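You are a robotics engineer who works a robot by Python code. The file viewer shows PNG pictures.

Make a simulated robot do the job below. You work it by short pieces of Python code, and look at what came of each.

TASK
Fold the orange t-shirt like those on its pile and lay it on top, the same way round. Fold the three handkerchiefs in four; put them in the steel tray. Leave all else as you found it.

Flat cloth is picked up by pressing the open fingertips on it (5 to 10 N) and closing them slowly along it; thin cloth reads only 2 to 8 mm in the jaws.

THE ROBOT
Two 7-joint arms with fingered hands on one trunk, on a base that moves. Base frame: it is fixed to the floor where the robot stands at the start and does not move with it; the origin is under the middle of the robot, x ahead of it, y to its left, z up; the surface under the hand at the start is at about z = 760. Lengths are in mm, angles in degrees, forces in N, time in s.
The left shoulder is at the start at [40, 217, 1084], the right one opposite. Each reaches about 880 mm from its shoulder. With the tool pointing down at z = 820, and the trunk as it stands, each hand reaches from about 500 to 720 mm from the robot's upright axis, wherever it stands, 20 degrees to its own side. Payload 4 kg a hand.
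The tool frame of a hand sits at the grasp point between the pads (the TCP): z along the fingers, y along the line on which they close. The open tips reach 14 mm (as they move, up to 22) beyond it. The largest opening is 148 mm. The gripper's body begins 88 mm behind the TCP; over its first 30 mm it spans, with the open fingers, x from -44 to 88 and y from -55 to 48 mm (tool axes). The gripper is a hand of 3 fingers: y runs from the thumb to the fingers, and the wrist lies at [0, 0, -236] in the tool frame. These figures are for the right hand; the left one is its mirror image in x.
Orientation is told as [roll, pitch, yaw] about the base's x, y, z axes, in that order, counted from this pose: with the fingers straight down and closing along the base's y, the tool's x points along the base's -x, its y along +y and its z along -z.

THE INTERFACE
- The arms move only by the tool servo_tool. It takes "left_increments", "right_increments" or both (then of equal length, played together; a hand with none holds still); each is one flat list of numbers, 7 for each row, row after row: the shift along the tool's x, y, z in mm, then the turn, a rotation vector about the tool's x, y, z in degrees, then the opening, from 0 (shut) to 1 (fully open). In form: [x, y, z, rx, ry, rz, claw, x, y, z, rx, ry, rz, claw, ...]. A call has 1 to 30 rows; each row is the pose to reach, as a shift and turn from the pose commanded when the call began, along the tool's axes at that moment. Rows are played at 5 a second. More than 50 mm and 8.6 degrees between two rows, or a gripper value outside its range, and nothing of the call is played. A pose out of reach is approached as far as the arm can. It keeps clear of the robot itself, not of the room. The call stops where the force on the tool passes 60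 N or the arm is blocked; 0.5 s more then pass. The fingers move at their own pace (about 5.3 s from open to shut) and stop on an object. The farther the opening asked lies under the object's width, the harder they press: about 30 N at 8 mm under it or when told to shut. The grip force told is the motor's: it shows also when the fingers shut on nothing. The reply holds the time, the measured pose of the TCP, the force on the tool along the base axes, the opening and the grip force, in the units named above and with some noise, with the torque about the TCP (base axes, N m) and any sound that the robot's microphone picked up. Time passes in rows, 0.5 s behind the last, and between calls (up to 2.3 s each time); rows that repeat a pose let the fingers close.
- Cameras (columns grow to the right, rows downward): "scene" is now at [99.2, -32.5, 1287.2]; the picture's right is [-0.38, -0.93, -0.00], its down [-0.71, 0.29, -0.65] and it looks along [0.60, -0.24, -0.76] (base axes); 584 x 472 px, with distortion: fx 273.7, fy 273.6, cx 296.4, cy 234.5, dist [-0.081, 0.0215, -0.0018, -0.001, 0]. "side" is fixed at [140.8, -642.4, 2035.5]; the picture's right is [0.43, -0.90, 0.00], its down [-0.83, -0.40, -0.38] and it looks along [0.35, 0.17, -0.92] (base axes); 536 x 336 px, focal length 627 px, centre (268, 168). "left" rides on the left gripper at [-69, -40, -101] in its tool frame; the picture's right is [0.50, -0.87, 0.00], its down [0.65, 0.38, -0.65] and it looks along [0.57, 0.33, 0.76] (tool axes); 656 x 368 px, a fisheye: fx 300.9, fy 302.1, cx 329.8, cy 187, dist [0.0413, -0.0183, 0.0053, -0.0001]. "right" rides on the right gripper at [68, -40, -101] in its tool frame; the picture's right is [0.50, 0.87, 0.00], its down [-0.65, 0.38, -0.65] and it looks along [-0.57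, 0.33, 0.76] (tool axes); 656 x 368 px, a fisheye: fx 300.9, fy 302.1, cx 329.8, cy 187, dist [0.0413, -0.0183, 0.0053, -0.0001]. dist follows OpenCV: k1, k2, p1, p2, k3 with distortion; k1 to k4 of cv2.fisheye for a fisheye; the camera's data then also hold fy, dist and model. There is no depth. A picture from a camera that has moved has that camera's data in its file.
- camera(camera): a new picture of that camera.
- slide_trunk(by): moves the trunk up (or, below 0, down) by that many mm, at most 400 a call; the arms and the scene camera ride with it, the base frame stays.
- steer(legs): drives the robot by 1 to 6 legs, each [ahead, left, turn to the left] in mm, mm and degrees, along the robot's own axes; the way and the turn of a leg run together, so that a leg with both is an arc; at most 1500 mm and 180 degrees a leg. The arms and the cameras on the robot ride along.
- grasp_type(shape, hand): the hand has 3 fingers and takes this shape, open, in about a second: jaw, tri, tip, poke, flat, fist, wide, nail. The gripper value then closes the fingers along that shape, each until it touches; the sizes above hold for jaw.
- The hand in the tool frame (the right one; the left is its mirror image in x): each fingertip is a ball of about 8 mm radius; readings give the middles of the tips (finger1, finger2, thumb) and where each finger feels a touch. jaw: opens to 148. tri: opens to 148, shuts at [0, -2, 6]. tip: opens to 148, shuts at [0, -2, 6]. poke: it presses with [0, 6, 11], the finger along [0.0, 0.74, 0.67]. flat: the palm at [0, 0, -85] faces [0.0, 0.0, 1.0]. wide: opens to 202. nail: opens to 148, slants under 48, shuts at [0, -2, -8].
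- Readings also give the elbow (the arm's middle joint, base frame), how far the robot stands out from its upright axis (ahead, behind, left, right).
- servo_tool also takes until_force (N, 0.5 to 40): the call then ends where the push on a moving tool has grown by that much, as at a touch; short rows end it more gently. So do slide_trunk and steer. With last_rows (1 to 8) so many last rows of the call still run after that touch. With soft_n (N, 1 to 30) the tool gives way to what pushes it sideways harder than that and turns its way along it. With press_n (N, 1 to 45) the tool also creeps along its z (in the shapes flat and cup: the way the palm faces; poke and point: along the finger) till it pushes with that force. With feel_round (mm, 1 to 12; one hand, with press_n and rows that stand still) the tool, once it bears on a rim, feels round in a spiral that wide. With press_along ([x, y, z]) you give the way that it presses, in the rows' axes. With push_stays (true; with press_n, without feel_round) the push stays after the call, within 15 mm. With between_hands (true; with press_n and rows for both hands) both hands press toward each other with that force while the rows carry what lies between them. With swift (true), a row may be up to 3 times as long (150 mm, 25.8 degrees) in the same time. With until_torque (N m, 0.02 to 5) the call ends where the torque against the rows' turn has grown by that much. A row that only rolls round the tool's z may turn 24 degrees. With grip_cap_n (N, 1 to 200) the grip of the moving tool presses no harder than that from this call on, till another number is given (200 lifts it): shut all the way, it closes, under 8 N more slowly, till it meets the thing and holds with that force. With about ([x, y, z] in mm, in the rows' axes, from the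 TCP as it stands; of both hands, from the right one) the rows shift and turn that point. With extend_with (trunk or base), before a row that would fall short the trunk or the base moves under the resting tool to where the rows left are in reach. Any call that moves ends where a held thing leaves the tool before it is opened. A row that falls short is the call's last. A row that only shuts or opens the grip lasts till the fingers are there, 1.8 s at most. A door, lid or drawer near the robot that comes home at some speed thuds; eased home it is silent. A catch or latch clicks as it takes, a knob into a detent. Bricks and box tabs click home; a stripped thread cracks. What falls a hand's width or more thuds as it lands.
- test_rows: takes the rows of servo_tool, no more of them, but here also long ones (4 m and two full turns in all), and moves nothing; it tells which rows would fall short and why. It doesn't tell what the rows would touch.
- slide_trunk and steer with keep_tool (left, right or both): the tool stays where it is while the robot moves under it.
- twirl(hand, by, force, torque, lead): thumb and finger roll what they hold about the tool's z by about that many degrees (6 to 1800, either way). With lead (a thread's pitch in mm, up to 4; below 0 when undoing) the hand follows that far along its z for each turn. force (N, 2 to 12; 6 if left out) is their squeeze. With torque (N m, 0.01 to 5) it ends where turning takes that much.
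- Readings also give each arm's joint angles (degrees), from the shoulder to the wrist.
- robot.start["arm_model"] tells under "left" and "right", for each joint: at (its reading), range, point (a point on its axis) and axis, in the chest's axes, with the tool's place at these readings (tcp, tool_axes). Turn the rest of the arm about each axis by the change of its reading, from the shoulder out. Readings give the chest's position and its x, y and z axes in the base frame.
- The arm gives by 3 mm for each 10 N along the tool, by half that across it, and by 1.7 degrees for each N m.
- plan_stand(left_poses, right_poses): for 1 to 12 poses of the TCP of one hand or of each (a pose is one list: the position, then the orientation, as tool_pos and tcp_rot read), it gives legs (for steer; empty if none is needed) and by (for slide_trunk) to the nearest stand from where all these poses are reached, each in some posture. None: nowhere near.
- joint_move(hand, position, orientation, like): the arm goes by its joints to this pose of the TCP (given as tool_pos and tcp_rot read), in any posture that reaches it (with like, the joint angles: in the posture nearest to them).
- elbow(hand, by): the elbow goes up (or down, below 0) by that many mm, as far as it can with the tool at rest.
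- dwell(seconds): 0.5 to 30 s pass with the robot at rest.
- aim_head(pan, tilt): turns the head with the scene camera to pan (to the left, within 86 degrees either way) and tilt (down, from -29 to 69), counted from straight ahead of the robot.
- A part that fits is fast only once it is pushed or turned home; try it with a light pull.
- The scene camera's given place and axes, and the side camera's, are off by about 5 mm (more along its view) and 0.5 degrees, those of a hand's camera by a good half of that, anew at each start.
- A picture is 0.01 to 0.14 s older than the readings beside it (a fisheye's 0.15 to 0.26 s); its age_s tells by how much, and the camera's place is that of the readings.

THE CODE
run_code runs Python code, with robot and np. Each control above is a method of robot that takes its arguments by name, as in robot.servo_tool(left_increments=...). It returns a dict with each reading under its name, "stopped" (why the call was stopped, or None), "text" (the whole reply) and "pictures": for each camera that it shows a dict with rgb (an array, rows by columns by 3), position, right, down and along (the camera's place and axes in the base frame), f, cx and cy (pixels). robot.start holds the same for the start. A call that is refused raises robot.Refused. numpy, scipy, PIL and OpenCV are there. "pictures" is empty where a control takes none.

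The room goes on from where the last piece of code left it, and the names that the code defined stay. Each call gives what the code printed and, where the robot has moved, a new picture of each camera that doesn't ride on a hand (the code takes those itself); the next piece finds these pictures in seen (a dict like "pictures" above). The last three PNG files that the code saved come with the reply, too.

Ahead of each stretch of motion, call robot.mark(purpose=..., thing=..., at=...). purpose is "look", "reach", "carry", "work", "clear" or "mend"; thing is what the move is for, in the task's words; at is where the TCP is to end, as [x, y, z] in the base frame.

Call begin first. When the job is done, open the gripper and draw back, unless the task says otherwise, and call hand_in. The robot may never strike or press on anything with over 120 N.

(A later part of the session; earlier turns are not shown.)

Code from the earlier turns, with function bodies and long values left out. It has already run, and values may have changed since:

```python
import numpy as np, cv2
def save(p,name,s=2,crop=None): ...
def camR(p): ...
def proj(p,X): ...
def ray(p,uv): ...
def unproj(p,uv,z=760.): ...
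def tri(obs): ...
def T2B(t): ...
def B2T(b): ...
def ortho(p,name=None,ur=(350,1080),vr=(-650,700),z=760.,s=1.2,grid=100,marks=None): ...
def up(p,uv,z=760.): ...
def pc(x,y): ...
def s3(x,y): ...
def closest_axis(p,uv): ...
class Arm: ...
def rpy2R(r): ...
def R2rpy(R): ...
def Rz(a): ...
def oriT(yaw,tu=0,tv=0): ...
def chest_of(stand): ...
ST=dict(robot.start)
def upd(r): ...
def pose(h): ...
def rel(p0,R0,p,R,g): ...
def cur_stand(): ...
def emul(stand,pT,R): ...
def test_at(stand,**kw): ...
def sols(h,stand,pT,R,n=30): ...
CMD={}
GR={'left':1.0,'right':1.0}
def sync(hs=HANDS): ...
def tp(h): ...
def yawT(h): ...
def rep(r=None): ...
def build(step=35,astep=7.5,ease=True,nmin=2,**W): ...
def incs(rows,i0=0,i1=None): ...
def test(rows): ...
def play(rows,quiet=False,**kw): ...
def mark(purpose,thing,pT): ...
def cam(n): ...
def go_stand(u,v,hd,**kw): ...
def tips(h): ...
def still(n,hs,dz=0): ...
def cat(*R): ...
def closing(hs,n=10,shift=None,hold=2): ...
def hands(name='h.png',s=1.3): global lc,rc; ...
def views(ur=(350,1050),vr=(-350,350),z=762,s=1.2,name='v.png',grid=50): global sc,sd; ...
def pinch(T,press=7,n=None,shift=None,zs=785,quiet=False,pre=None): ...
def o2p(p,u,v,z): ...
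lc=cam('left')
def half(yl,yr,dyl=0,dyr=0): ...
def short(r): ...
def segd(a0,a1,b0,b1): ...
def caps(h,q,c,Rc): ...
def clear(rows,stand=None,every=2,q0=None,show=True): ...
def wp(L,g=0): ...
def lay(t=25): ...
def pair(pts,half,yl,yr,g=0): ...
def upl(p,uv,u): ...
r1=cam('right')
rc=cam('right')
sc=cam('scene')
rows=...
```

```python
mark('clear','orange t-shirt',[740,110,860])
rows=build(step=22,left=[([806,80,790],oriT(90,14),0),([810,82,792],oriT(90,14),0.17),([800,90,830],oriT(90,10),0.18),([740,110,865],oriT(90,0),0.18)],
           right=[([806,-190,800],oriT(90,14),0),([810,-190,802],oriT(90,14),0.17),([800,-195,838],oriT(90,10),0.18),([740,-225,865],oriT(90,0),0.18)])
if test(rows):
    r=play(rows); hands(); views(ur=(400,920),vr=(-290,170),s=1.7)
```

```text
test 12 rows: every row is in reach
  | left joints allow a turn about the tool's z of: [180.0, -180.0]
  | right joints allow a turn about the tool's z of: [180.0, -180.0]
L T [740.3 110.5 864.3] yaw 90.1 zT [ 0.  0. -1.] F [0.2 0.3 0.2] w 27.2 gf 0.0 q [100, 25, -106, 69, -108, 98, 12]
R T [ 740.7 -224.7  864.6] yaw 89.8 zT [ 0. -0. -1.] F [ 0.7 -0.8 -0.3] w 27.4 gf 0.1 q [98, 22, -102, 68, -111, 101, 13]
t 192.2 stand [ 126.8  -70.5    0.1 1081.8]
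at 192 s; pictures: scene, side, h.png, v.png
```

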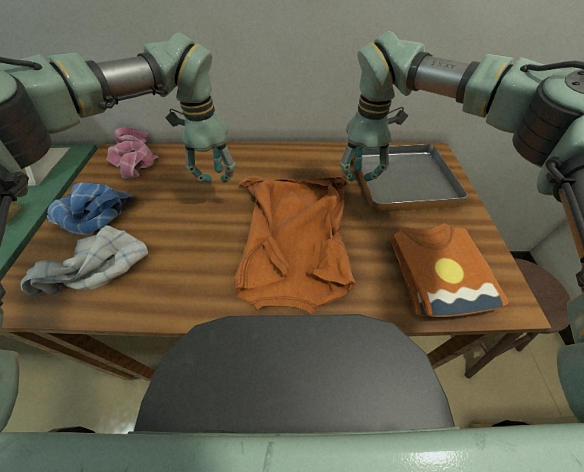

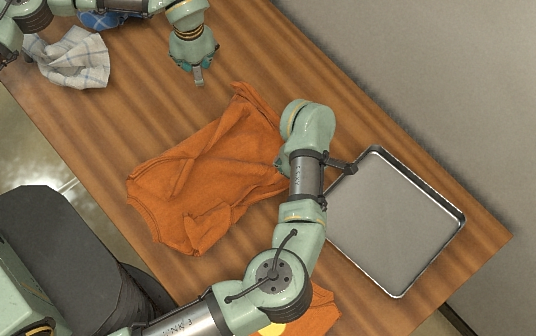

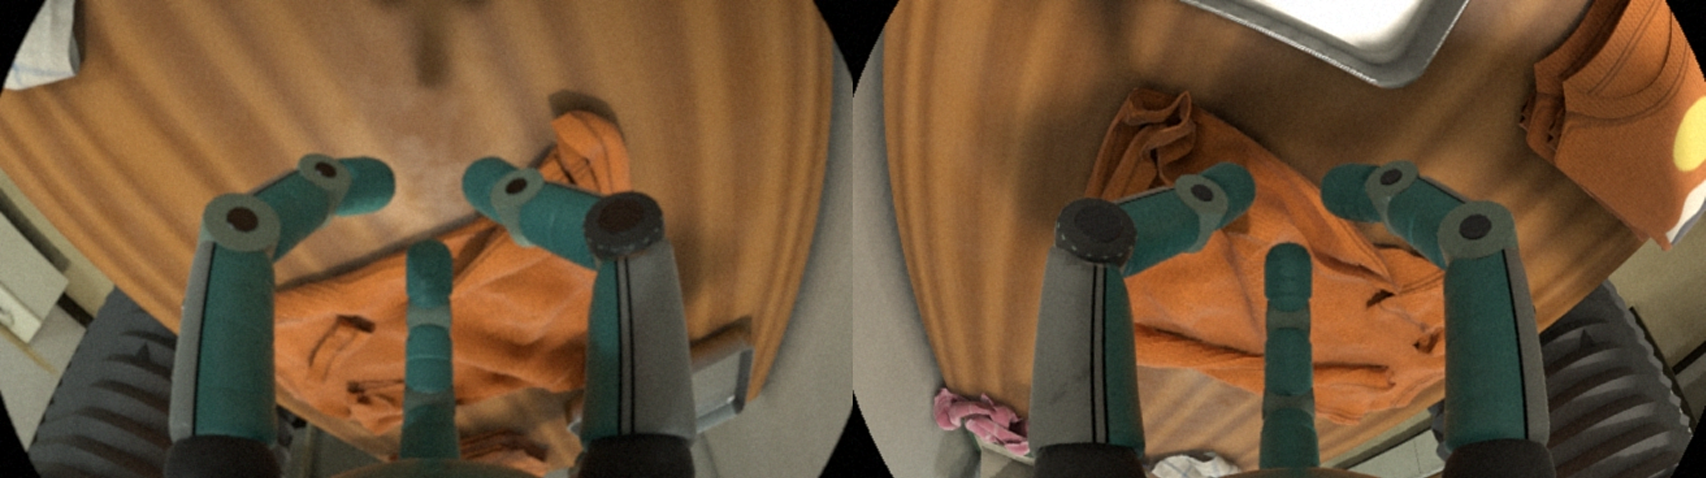

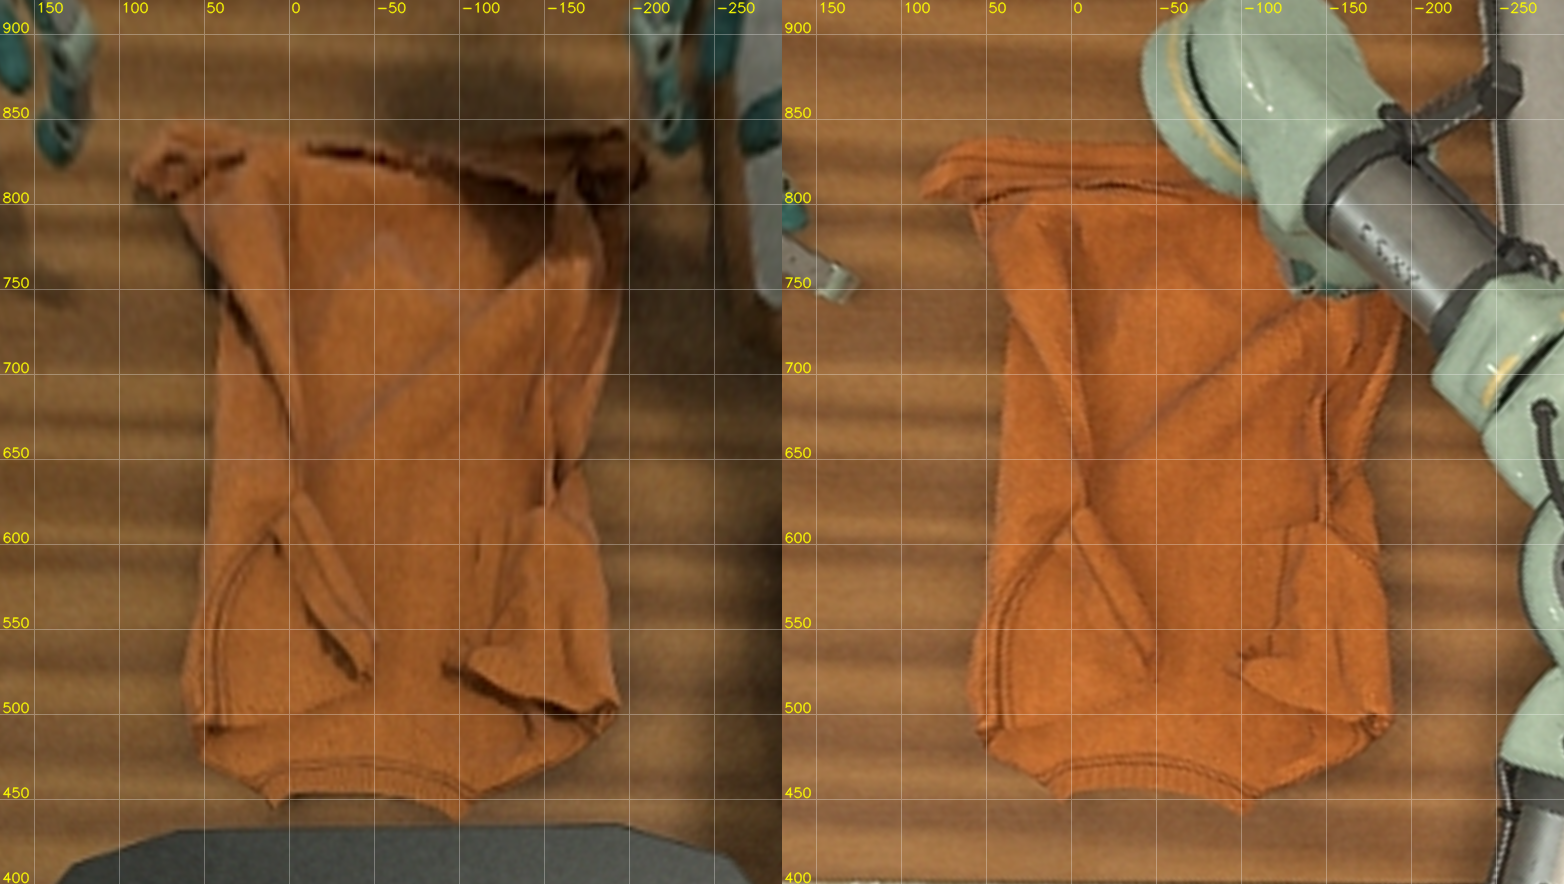

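```python
mark('mend','orange t-shirt',[473,29,777])
go_stand(25,-55,0)
rows=build(step=32,left=[([500,45,840],oriT(70),0.15),([473,29,803],oriT(63),0.15)],right=[([500,-150,840],oriT(112),0.15),([469,-130,803],oriT(120),0.15)])
if test(rows):
    r=play(rows); hands()
    a=ortho(lc,None,ur=(410,550),vr=(-40,110),z=765,s=4,grid=25,marks=tips('left'))
    b=ortho(rc,None,ur=(410,550),vr=(-210,-60),z=765,s=4,grid=25,marks=tips('right'))
    save(np.hstack([a,b]),'a.png',1)
    def side2(pts,half=80,v0=-50,yl=75,yr=105,g=0):
        return dict(left=[([u,v0+half,z],oriT(yl,t),g) for u,z,t in pts],right=[([u,v0-half,z],oriT(yr,t),g) for u,z,t in pts])
    W=side2([(560,880,15),(700,1080,45),(800,1235,68),(835,1200,68),(700,1060,50),(560,920,30),(420,790,10)])
    rowsH=build(step=35,**W); test(rowsH); clear(rowsH)
```

```text
L T [639.4 124.8 864.5] yaw 90.0 zT [ 0. -0. -1.] F [ 0.2 -0.5  0.1] w 27.1 gf 0.1 q [100, 25, -106, 69, -108, 98, 12]
R T [ 639.3 -210.4  864.8] yaw 89.7 zT [ 0. -0. -1.] F [ 0.4 -0.6 -0.3] w 27.4 gf 0.1 q [98, 22, -102, 68, -111, 101, 13]
t 194.3 stand [  23.2  -57.5   -0.2 1081.8]
test 9 rows: every row is in reach
  | left joints allow a turn about the tool's z of: [200.0, -170.0]
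  | right joints allow a turn about the tool's z of: [180.0, -200.0]
L T [472.2  28.7 802.7] yaw 62.9 zT [ 0.  0. -1.] F [-0.6  0.9  0.3] w 21.6 gf 0.0 q [96, 26, -105, 110, -117, 91, 30]
R T [ 468.6 -129.7  802.6] yaw 120.1 zT [ 0.  0. -1.] F [ 1.  -0.5 -0.5] w 23.8 gf 0.0 q [93, 25, -102, 110, -119, 94, 27]
t 196.8 stand [  23.2  -57.5   -0.2 1081.8]
test 36 rows: every row is in reach
clearance (24, 4, 'wrist', 'wrist') ik err 0.3 {'left': [93, 26, -106, 128, -136, 95, 61], 'right': [90, 26, -103, 128, -138, 99, 59]}
at 197 s; pictures: scene, side, h.png, a.png
```

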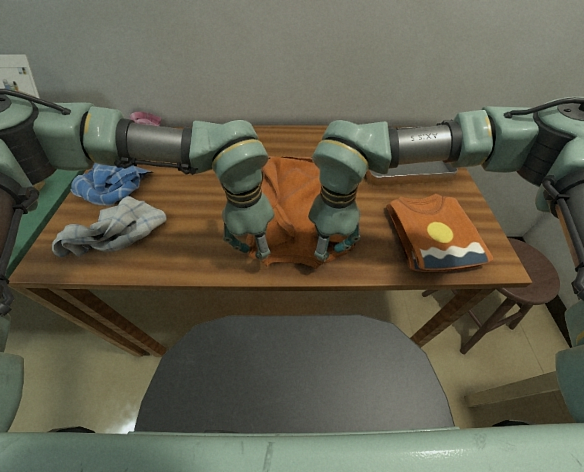

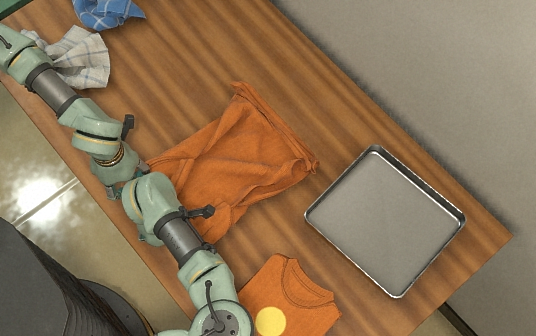

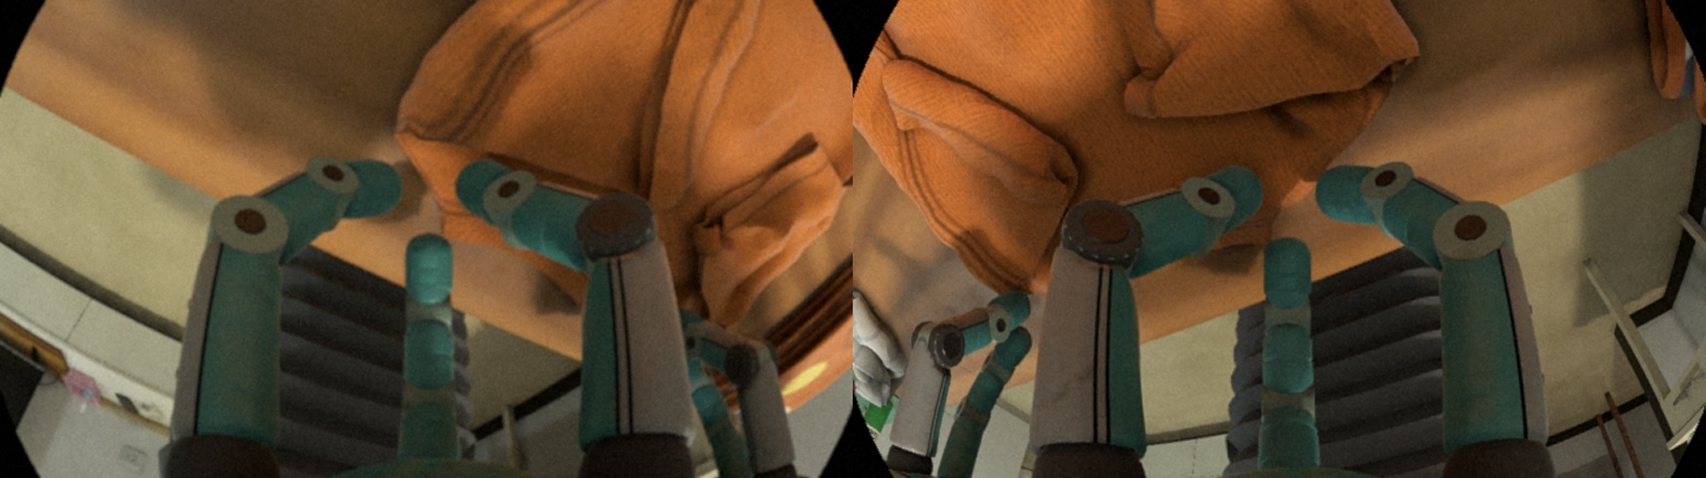

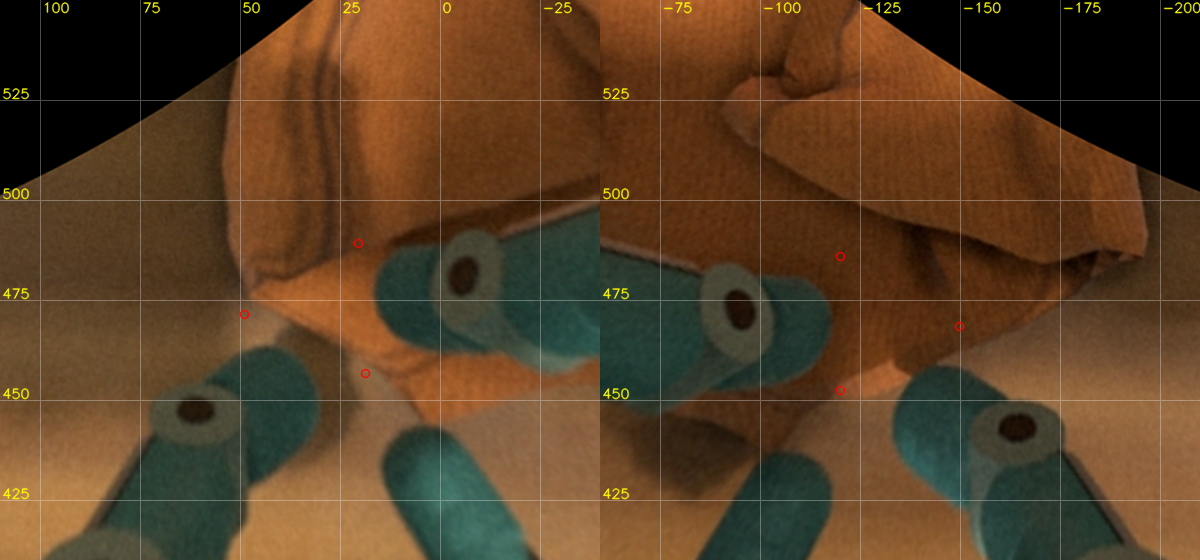

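```python
r=pinch({'left':(465,14,63,783),'right':(470,-132,120,783)},press=6,pre={'left':[([465,15,795],oriT(63),0.15)],'right':[([470,-132,795],oriT(120),0.15)]},quiet=True)
rep(r)
mark('mend','orange t-shirt',[520,20,850])
W=side2([(520,850,10)],half=73,v0=-56,yl=70,yr=112)
rows=build(step=25,**W)
if test(rows): r=play(rows); hands()
```

```text
STOPPED: stopped in row 5 (left hand): the held thing left the tool; the commanded pose is now the measured one
  | left_mean force: [0.0, 0.74, 1.26]
  | right_mean force: [0.36, -0.95, 0.55]
  | left joints allow a turn about the tool's z of: [210.0, -170.0]
  | right joints allow a turn about the tool's z of: [170.0, -210.0]
  | stopped in row 5 (left hand): the held thing left the tool; the commanded pose is now the measured one
L T [464.7  13.8 776.4] yaw 63.0 zT [ 0.  0. -1.] F [-0.5  0.7  1.6] w 17.4 gf 0.0 q [92, 23, -106, 110, -120, 89, 34]
R T [ 470.2 -131.6  772.9] yaw 120.1 zT [ 0.  0. -1.] F [ 0.4 -0.2  2.6] w 17.8 gf 19.2 q [90, 25, -104, 109, -122, 92, 28]
t 200.1 stand [  23.2  -57.5   -0.2 1081.8]
test 6 rows: every row is in reach
  | left joints allow a turn about the tool's z of: [210.0, -160.0]
  | right joints allow a turn about the tool's z of: [170.0, -210.0]
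L T [520.4  17.2 849.9] yaw 69.7 zT [ 0.17  0.   -0.99] F [-1.  -0.1  0.4] w 0.0 gf 2.9 q [100, 24, -104, 108, -122, 92, 37]
R T [ 520.1 -129.4  851. ] yaw 112.3 zT [ 0.17 -0.   -0.98] F [ 0.8 -1.4 -0.9] w 16.3 gf 30.5 q [98, 25, -101, 108, -124, 96, 34]
t 201.9 stand [  23.2  -57.5   -0.2 1081.8]
at 202 s; pictures: scene, side, h.png
```

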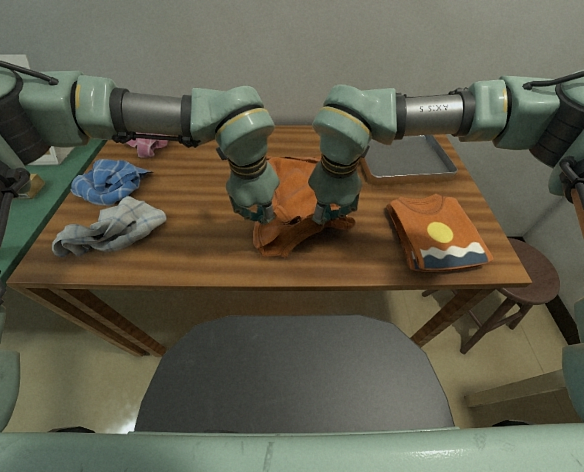

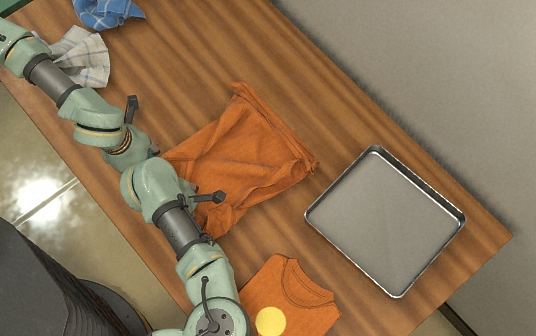

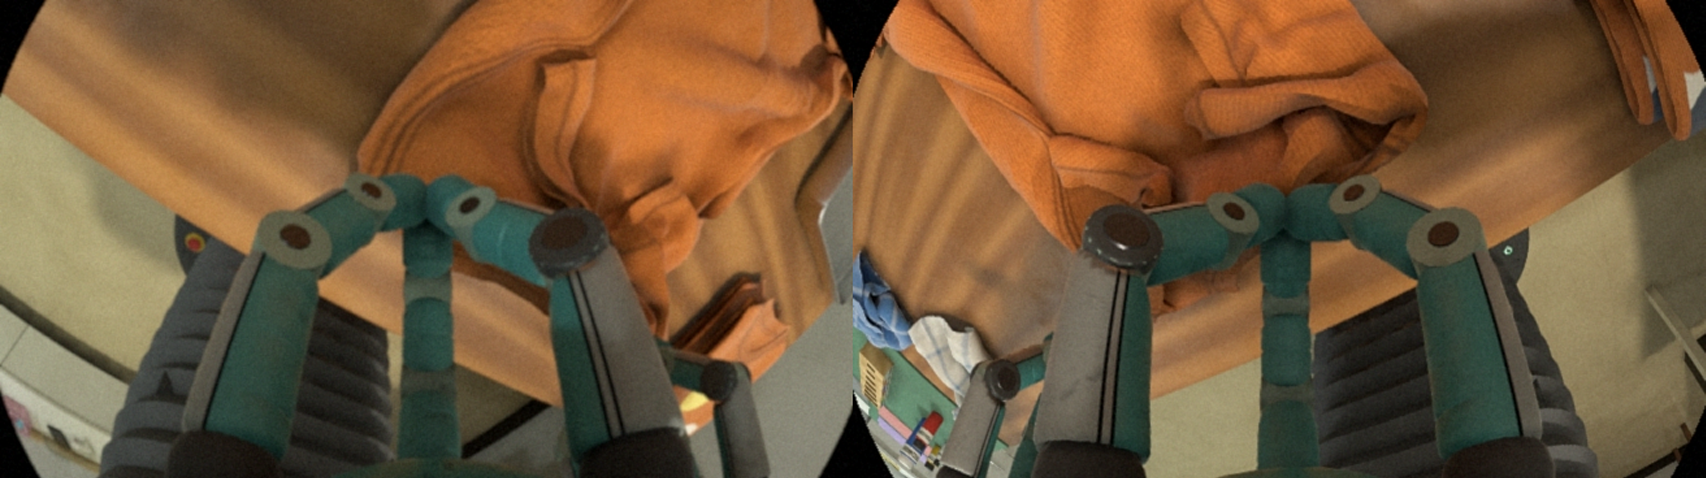

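```python
mark('mend','orange t-shirt',[467,18,777])
rows=build(step=22,left=[([467,22,806],oriT(63),0.19)],right=[([468,-133,792],oriT(120),0)])
if test(rows):
    r=play(rows); hands()
    ortho(lc,'a.png',ur=(410,550),vr=(-60,110),z=767,s=5,grid=25,marks=tips('left'))
```

```text
test 7 rows: every row is in reach
  | left joints allow a turn about the tool's z of: [210.0, -170.0]
  | right joints allow a turn about the tool's z of: [170.0, -200.0]
L T [467.   22.  806.1] yaw 63.2 zT [ 0.  0. -1.] F [0.5 0.3 0.3] w 28.2 gf 0.1 q [96, 25, -105, 111, -117, 92, 32]
R T [ 467.7 -133.2  792.5] yaw 120.1 zT [ 0.  0. -1.] F [ 0.7 -0.3 -0.6] w 16.3 gf 29.7 q [92, 25, -103, 111, -121, 93, 27]
t 204.1 stand [  23.2  -57.5   -0.2 1081.8]
at 204 s; pictures: scene, side, h.png, a.png
```

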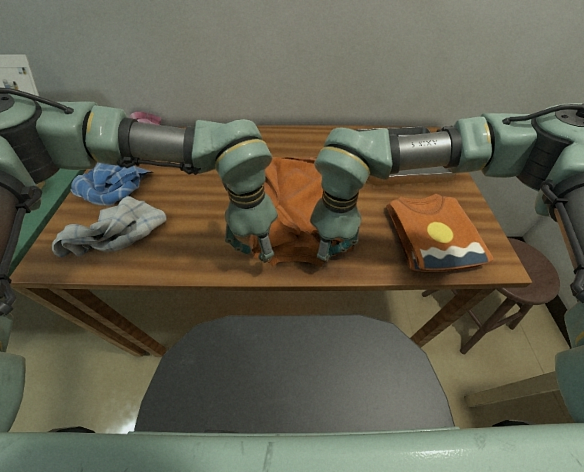

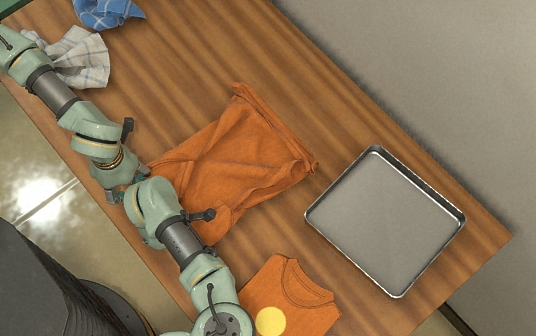

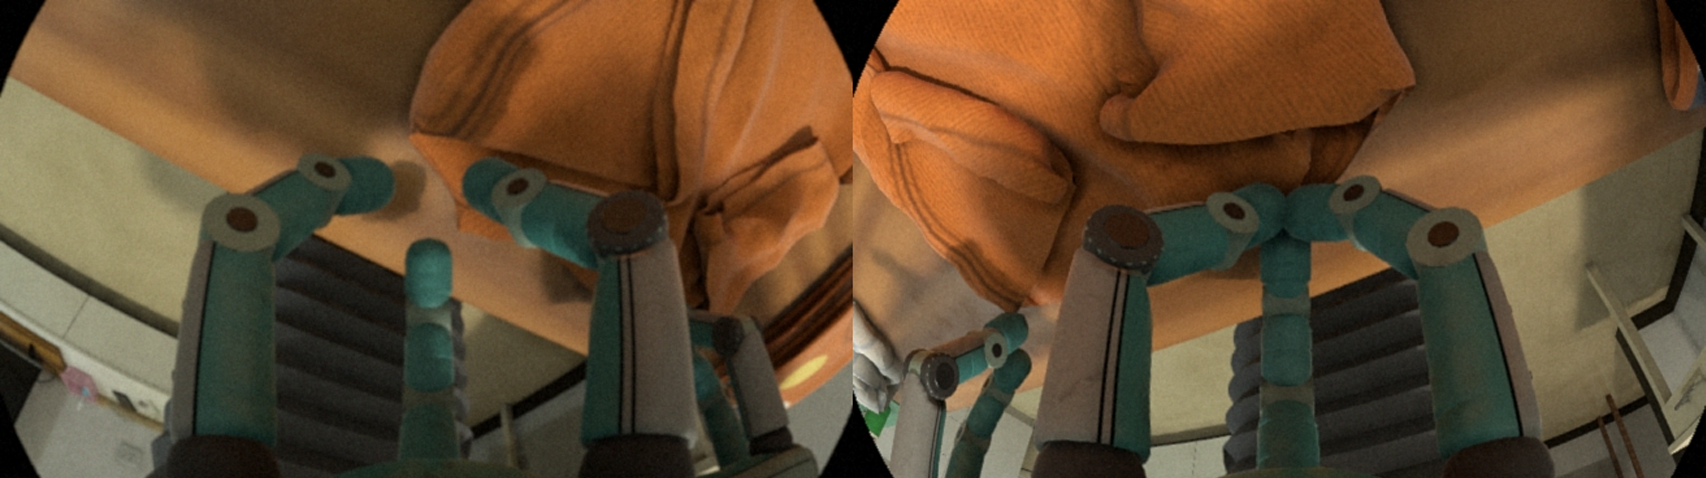

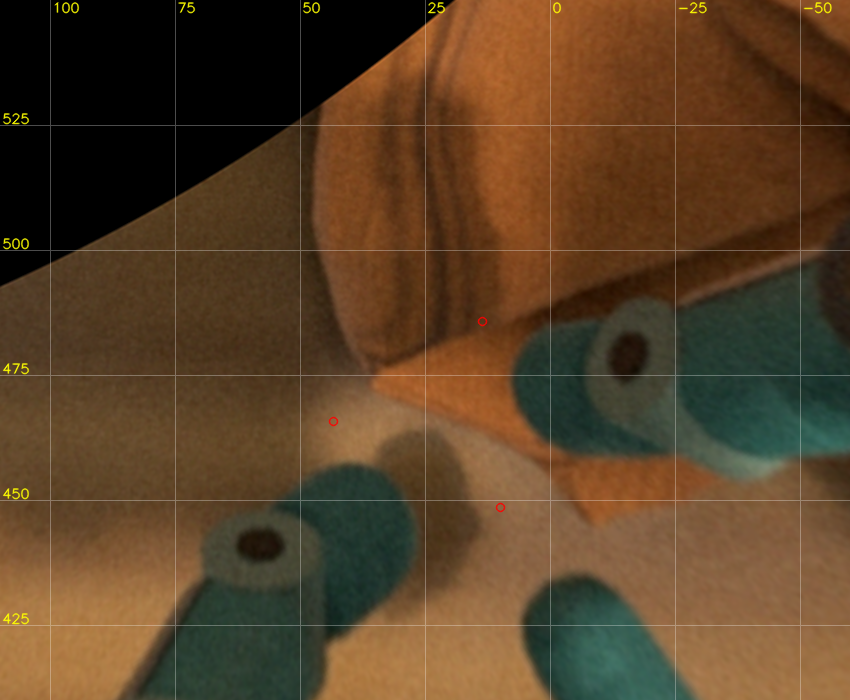

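```python
def pinch(T,press=6,n=None,shift=None,zs=781,quiet=False,pre=None,wait=5):
    W={h:([] if pre is None else pre[h])+[([t[0],t[1],t[3] if len(t)>3 else zs],oriT(t[2],*(t[4:6] if len(t)>4 else ())),GR[h] if pre is None else pre[h][-1][2])] for h,t in T.items()}
    rows=build(step=16,**W); r=play(rows,quiet=True)
    if r['stopped']: rep(r); return r
    hs=list(T); g=max(GR[h] for h in hs); n=n or max(4,int(round(g/0.033)))
    r=play(cat(still(1,hs,-2),still(wait,hs,-3),{h:[(p+[0,0,-3],R,gg) for p,R,gg in v] for h,v in closing(hs,n,shift,hold=1).items()}),press_n=press,quiet=True)
    for h in hs:
        CMD[h]=(CMD[h][0]-[0,0,0.45*max(0,ST[h+'_wrist_force'][2])],CMD[h][1])
    if not quiet: rep(r)
    return r
def held(h): return ST[h+'_grip_width']>6 and ST[h+'_grasp_force']>15
r=pinch({'left':(475,15,63,781)},pre={'left':[([474,16,795],oriT(63),0.19)]})
if held('left') and held('right'):
    mark('mend','orange t-shirt',[800,20,1235])
    W=side2([(500,830,8),(570,910,20),(700,1085,45),(800,1240,66)],half=74,v0=-56,yl=75,yr=108)
    rows=build(step=38,**W)
    if test(rows): r=play(rows); hands()
```

```text
| left_mean force: [0.19, 0.12, 4.43]
  | right_mean force: [0.4, -0.6, -0.76]
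  | left joints allow a turn about the tool's z of: [210.0, -170.0]
L T [475.7  14.2 774.2] yaw 63.1 zT [ 0. -0. -1.] F [ 0.8 -0.8  5.2] w 12.5 gf 29.8 q [92, 23, -106, 108, -120, 89, 32]
R T [ 467.6 -133.4  792.6] yaw 120.1 zT [ 0.  0. -1.] F [ 0.6 -0.4 -0.8] w 16.2 gf 30.2 q [92, 25, -103, 111, -121, 93, 27]
t 209.4 stand [  23.2  -57.5   -0.2 1081.8]
test 18 rows: every row is in reach
DEV 487.8830197974099
STOPPED: stopped in row 4 (left hand): the held thing left the tool; the commanded pose is now the measured one
  | left joints allow a turn about the tool's z of: [220.0, -160.0]
  | right joints allow a turn about the tool's z of: [160.0, -220.0]
  | stopped in row 4 (left hand): the held thing left the tool; the commanded pose is now the measured one
L T [512.5  18.4 846.8] yaw 74.6 zT [ 0.17  0.   -0.98] F [-0.2  0.5  1.1] w 0.0 gf 3.0 q [100, 25, -103, 110, -123, 94, 43]
R T [ 513.4 -129.9  845.2] yaw 108.2 zT [ 0.18  0.   -0.98] F [ 0.4 -1.8 -1.5] w 16.1 gf 30.4 q [97, 25, -100, 111, -126, 96, 39]
t 210.9 stand [  23.2  -57.5   -0.2 1081.8]
at 211 s; pictures: scene, side, h.png
```

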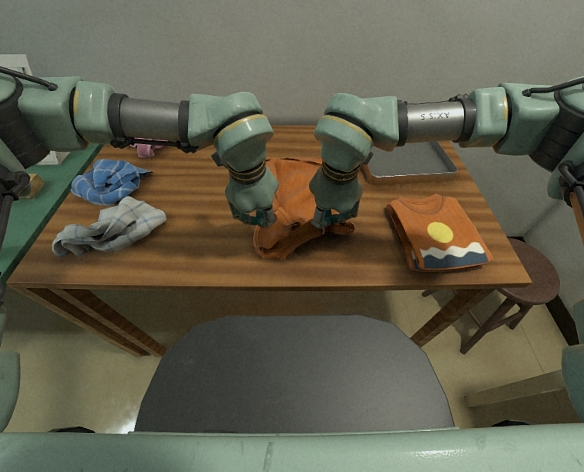

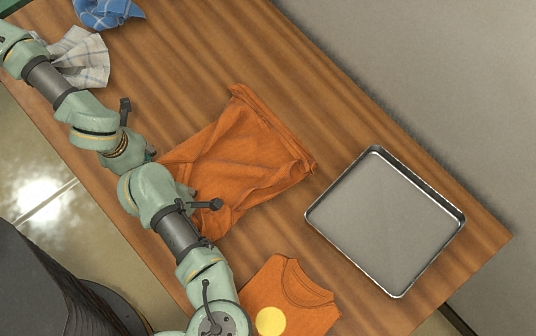

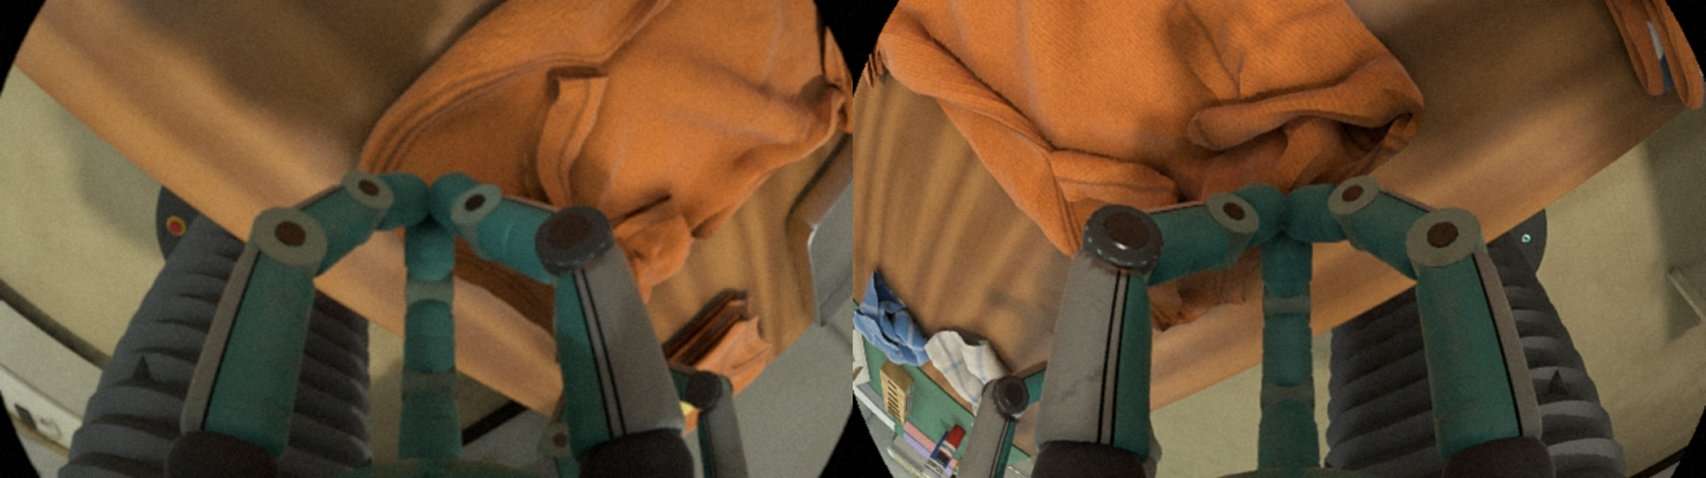

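```python
mark('mend','orange t-shirt',[488,26,777])
rows=build(step=22,left=[([486,28,808],oriT(63),0.26)],right=[([470,-126,790],oriT(120,0,5),0)])
if test(rows):
    r=play(rows); lc=cam('left')
    ortho(lc,'a.png',ur=(420,560),vr=(-60,110),z=770,s=5,grid=25,marks=tips('left'))
```

```text
test 8 rows: every row is in reach
  | left joints allow a turn about the tool's z of: [200.0, -180.0]
  | right joints allow a turn about the tool's z of: [180.0, -200.0]
L T [485.9  28.5 807.9] yaw 63.0 zT [ 0.  0. -1.] F [0.2 0.7 1. ] w 38.8 gf 0.0 q [96, 25, -105, 107, -116, 92, 27]
R T [ 469.9 -125.7  790. ] yaw 119.9 zT [-0.    0.09 -1.  ] F [ 0.7 -0.4 -1. ] w 16.1 gf 30.1 q [90, 28, -100, 111, -120, 90, 27]
t 213.2 stand [  23.2  -57.5   -0.2 1081.8]
at 213 s; pictures: scene, side, a.png
```

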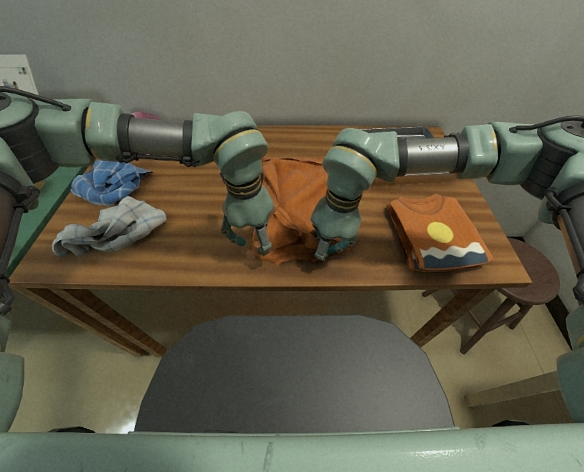

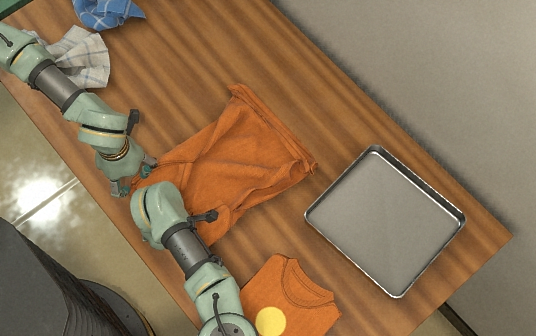

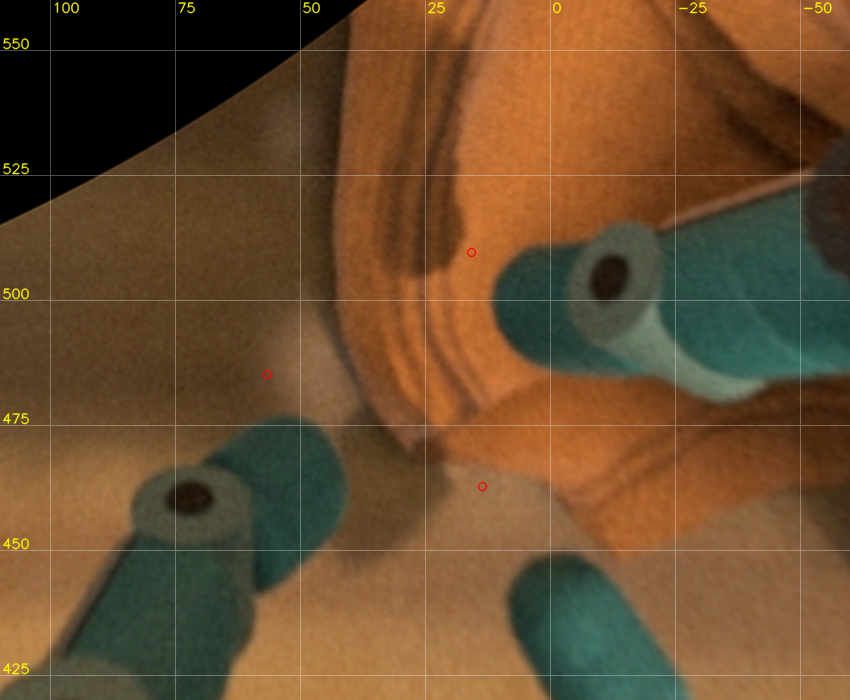

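```python
r=pinch({'left':(488,20,63,782)},pre={'left':[([488,21,796],oriT(63),0.26)]},shift={'left':(0,-3,0)})
def side3(pts,half=80,v0=-50,yl=75,yr=105,g=0,out=4):
    return dict(left=[([u,v0+half,z],oriT(yl,t,-out),g) for u,z,t in pts],right=[([u,v0-half,z],oriT(yr,t,out),g) for u,z,t in pts])
if held('left') and held('right'):
    mark('mend','orange t-shirt',[800,14,1235])
    W=side3([(505,830,8),(570,910,20),(700,1085,45),(800,1240,66)],half=69,v0=-55,yl=75,yr=108)
    rows=build(step=36,**W)
    if test(rows): r=play(rows); hands()
```

```text
| left joints allow a turn about the tool's z of: [200.0, -170.0]
L T [488.6  17.1 774.9] yaw 63.0 zT [ 0. -0. -1.] F [-0.1  1.9  5.7] w 17.8 gf 30.0 q [92, 23, -106, 105, -119, 89, 29]
R T [ 469.8 -125.6  790.2] yaw 119.9 zT [ 0.    0.09 -1.  ] F [ 0.7 -0.6 -1.3] w 16.1 gf 29.9 q [90, 28, -100, 111, -120, 90, 27]
t 219.1 stand [  23.2  -57.5   -0.2 1081.8]
test 19 rows: every row is in reach
  | left joints allow a turn about the tool's z of: [200.0, -160.0]
  | right joints allow a turn about the tool's z of: [170.0, -200.0]
L T [ 801.    14.4 1239.4] yaw 59.6 zT [ 0.91 -0.05 -0.41] F [ 2.5 -1.4  2.2] w 17.2 gf 30.1 q [118, 13, -93, 61, -138, 72, 22]
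R T [ 799.7 -124.  1240.6] yaw 125.9 zT [ 0.91  0.05 -0.41] F [ 0.8 -4.8 -2.6] w 16.0 gf 30.3 q [117, 13, -90, 61, -140, 73, 18]
t 223.5 stand [  23.2  -57.5   -0.2 1081.8]
at 224 s; pictures: scene, side, h.png
```

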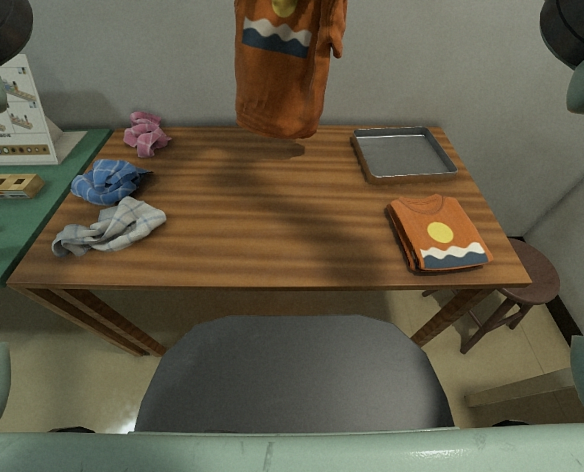

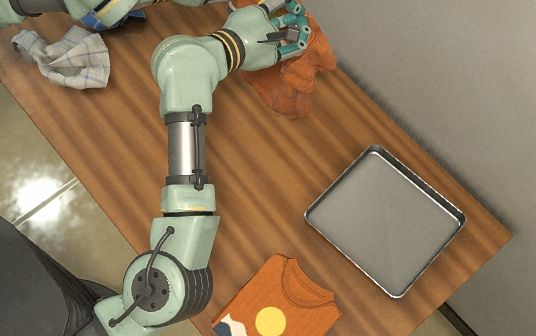

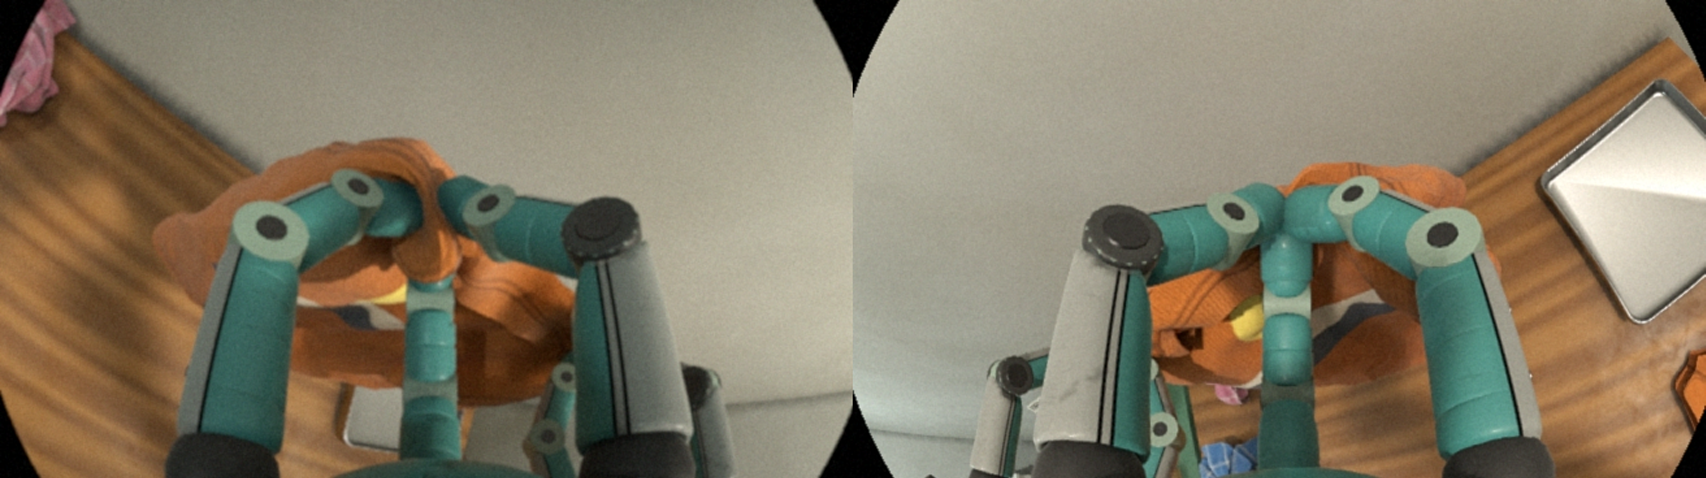

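```python
mark('mend','orange t-shirt',[418,14,790])
W=side3([(880,1205,72),(825,1155,64),(700,1045,46),(560,915,28),(420,792,10)],half=69,v0=-45,yl=75,yr=108)
rows=build(step=30,**W)
if test(rows): r=play(rows); hands(); views(ur=(380,920),vr=(-300,210),s=1.6)
```

```text
test 26 rows: every row is in reach
  | left joints allow a turn about the tool's z of: [270.0, -140.0]
  | right joints allow a turn about the tool's z of: [140.0, -270.0]
L T [418.9  24.5 792.4] yaw 75.3 zT [ 0.17 -0.07 -0.98] F [0.5 0.3 1.1] w 17.3 gf 30.0 q [92, 29, -104, 130, -136, 92, 62]
R T [ 419.7 -113.9  791.7] yaw 107.8 zT [ 0.17  0.07 -0.98] F [ 0.5 -1.6 -0.9] w 16.0 gf 29.7 q [89, 26, -101, 129, -138, 96, 58]
t 230.7 stand [  23.2  -57.5   -0.2 1080.6]
at 231 s; pictures: scene, side, h.png, v.png
```

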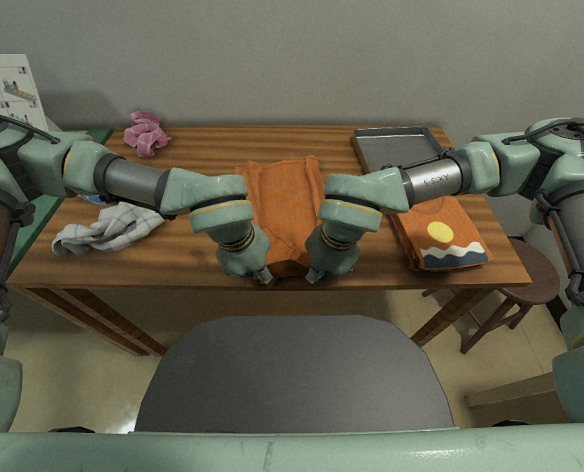

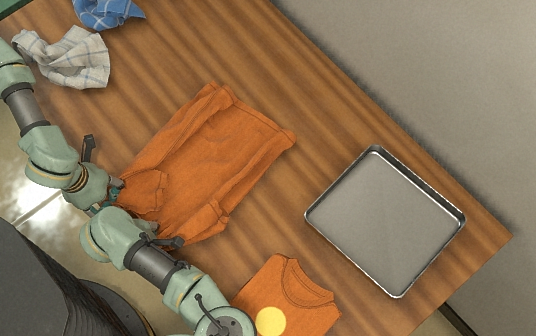

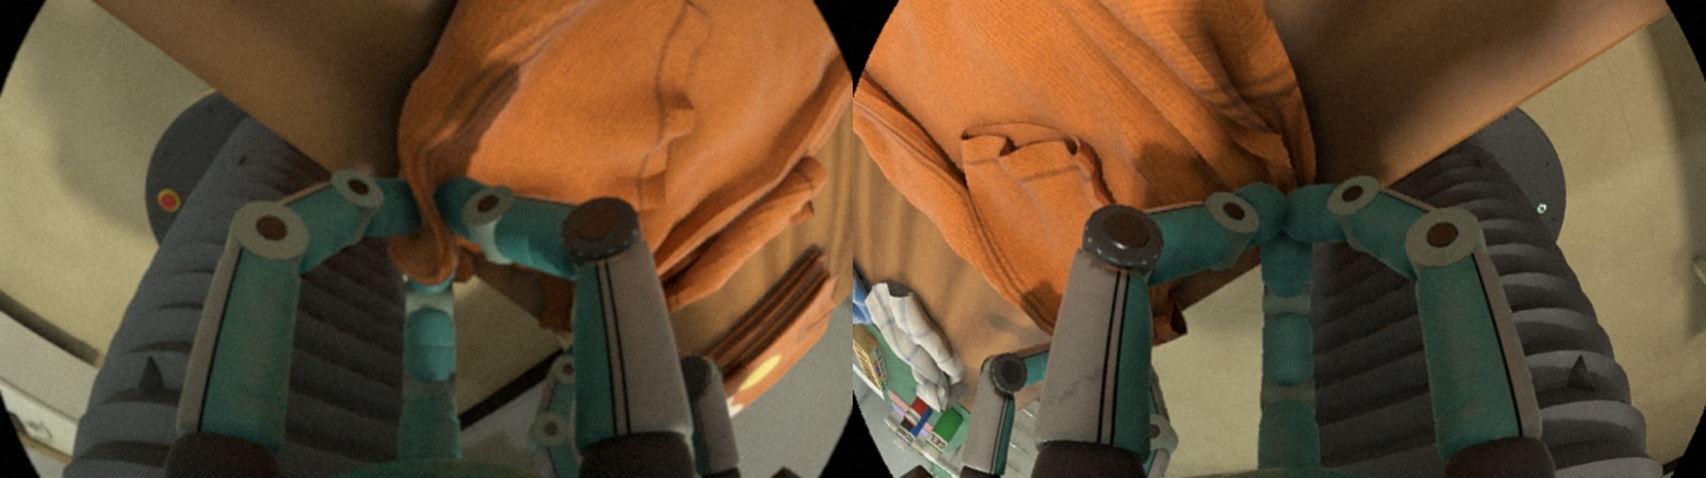

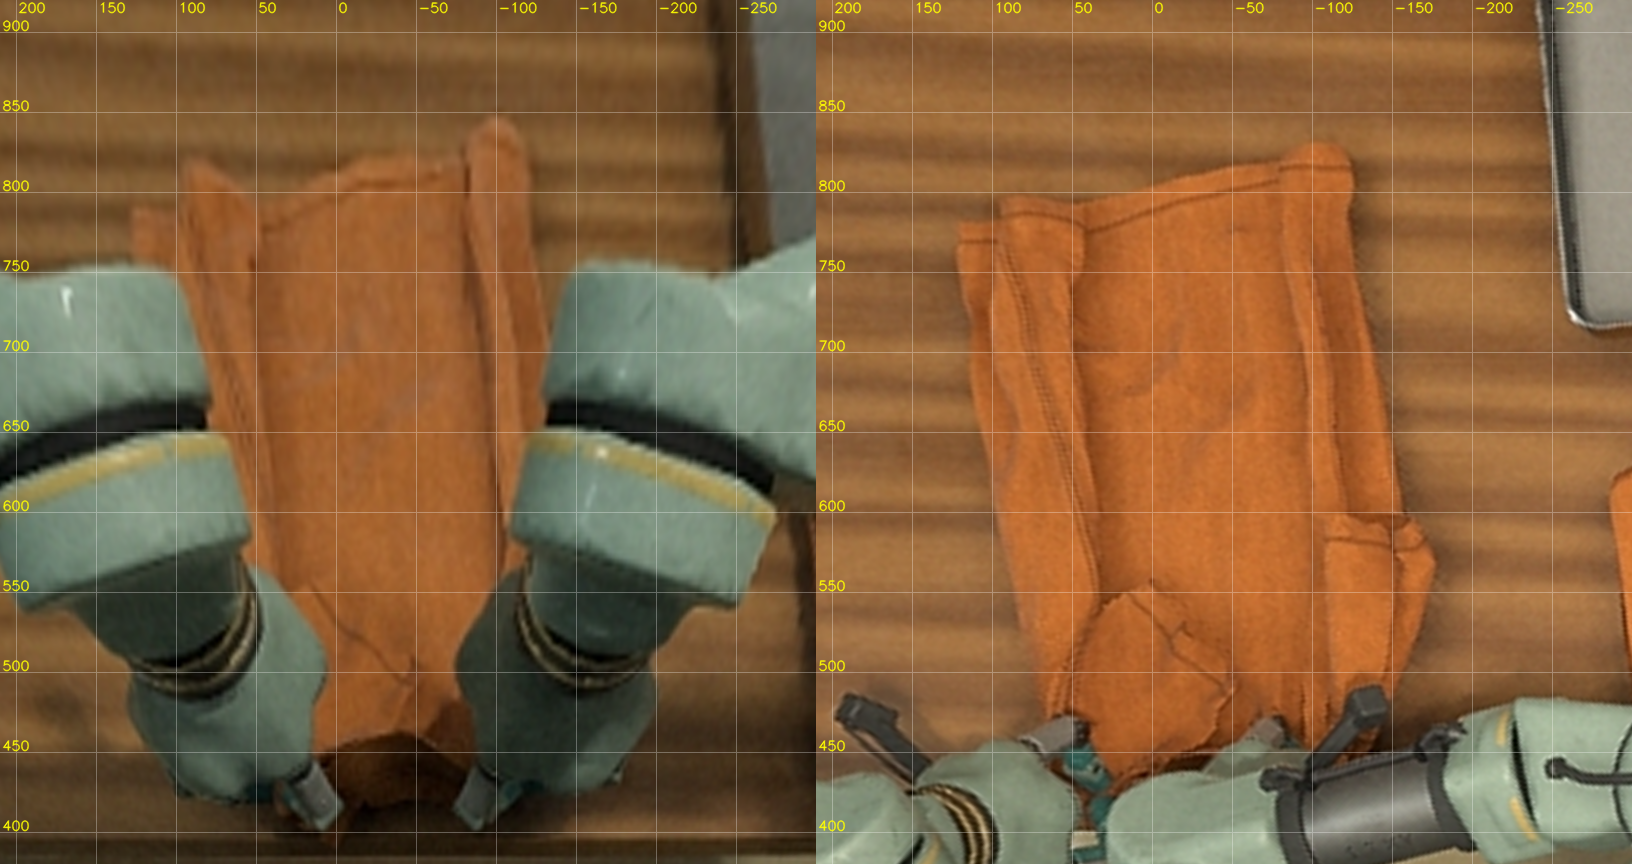

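```python
mark('clear','orange t-shirt',[640,170,870])
rows=build(step=30,left=[([424,26,786],oriT(75,8,-4),0),([421,28,788],oriT(75,8,-4),0.2),([440,50,835],oriT(80,4),0.2),([600,170,875],oriT(90),0.18)],
           right=[([415,-116,786],oriT(108,8,4),0),([412,-118,788],oriT(108,8,4),0.2),([435,-140,835],oriT(102,4),0.2),([600,-225,875],oriT(90),0.18)])
if test(rows):
    r=play(rows); hands(); views(ur=(340,880),vr=(-280,200),s=1.7)
```

```text
test 16 rows: every row is in reach
  | left joints allow a turn about the tool's z of: [180.0, -180.0]
  | right joints allow a turn about the tool's z of: [180.0, -190.0]
L T [599.4 170.5 875.3] yaw 89.7 zT [-0. -0. -1.] F [-0.5  0.7  0. ] w 25.9 gf 0.1 q [102, 35, -105, 82, -110, 100, 14]
R T [ 599.6 -224.7  875.3] yaw 90.0 zT [ 0. -0. -1.] F [ 0.5 -0.7 -1.2] w 27.0 gf 0.1 q [100, 29, -100, 82, -113, 103, 19]
t 235.1 stand [  23.2  -57.5   -0.2 1080.6]
at 235 s; pictures: scene, side, h.png, v.png
```

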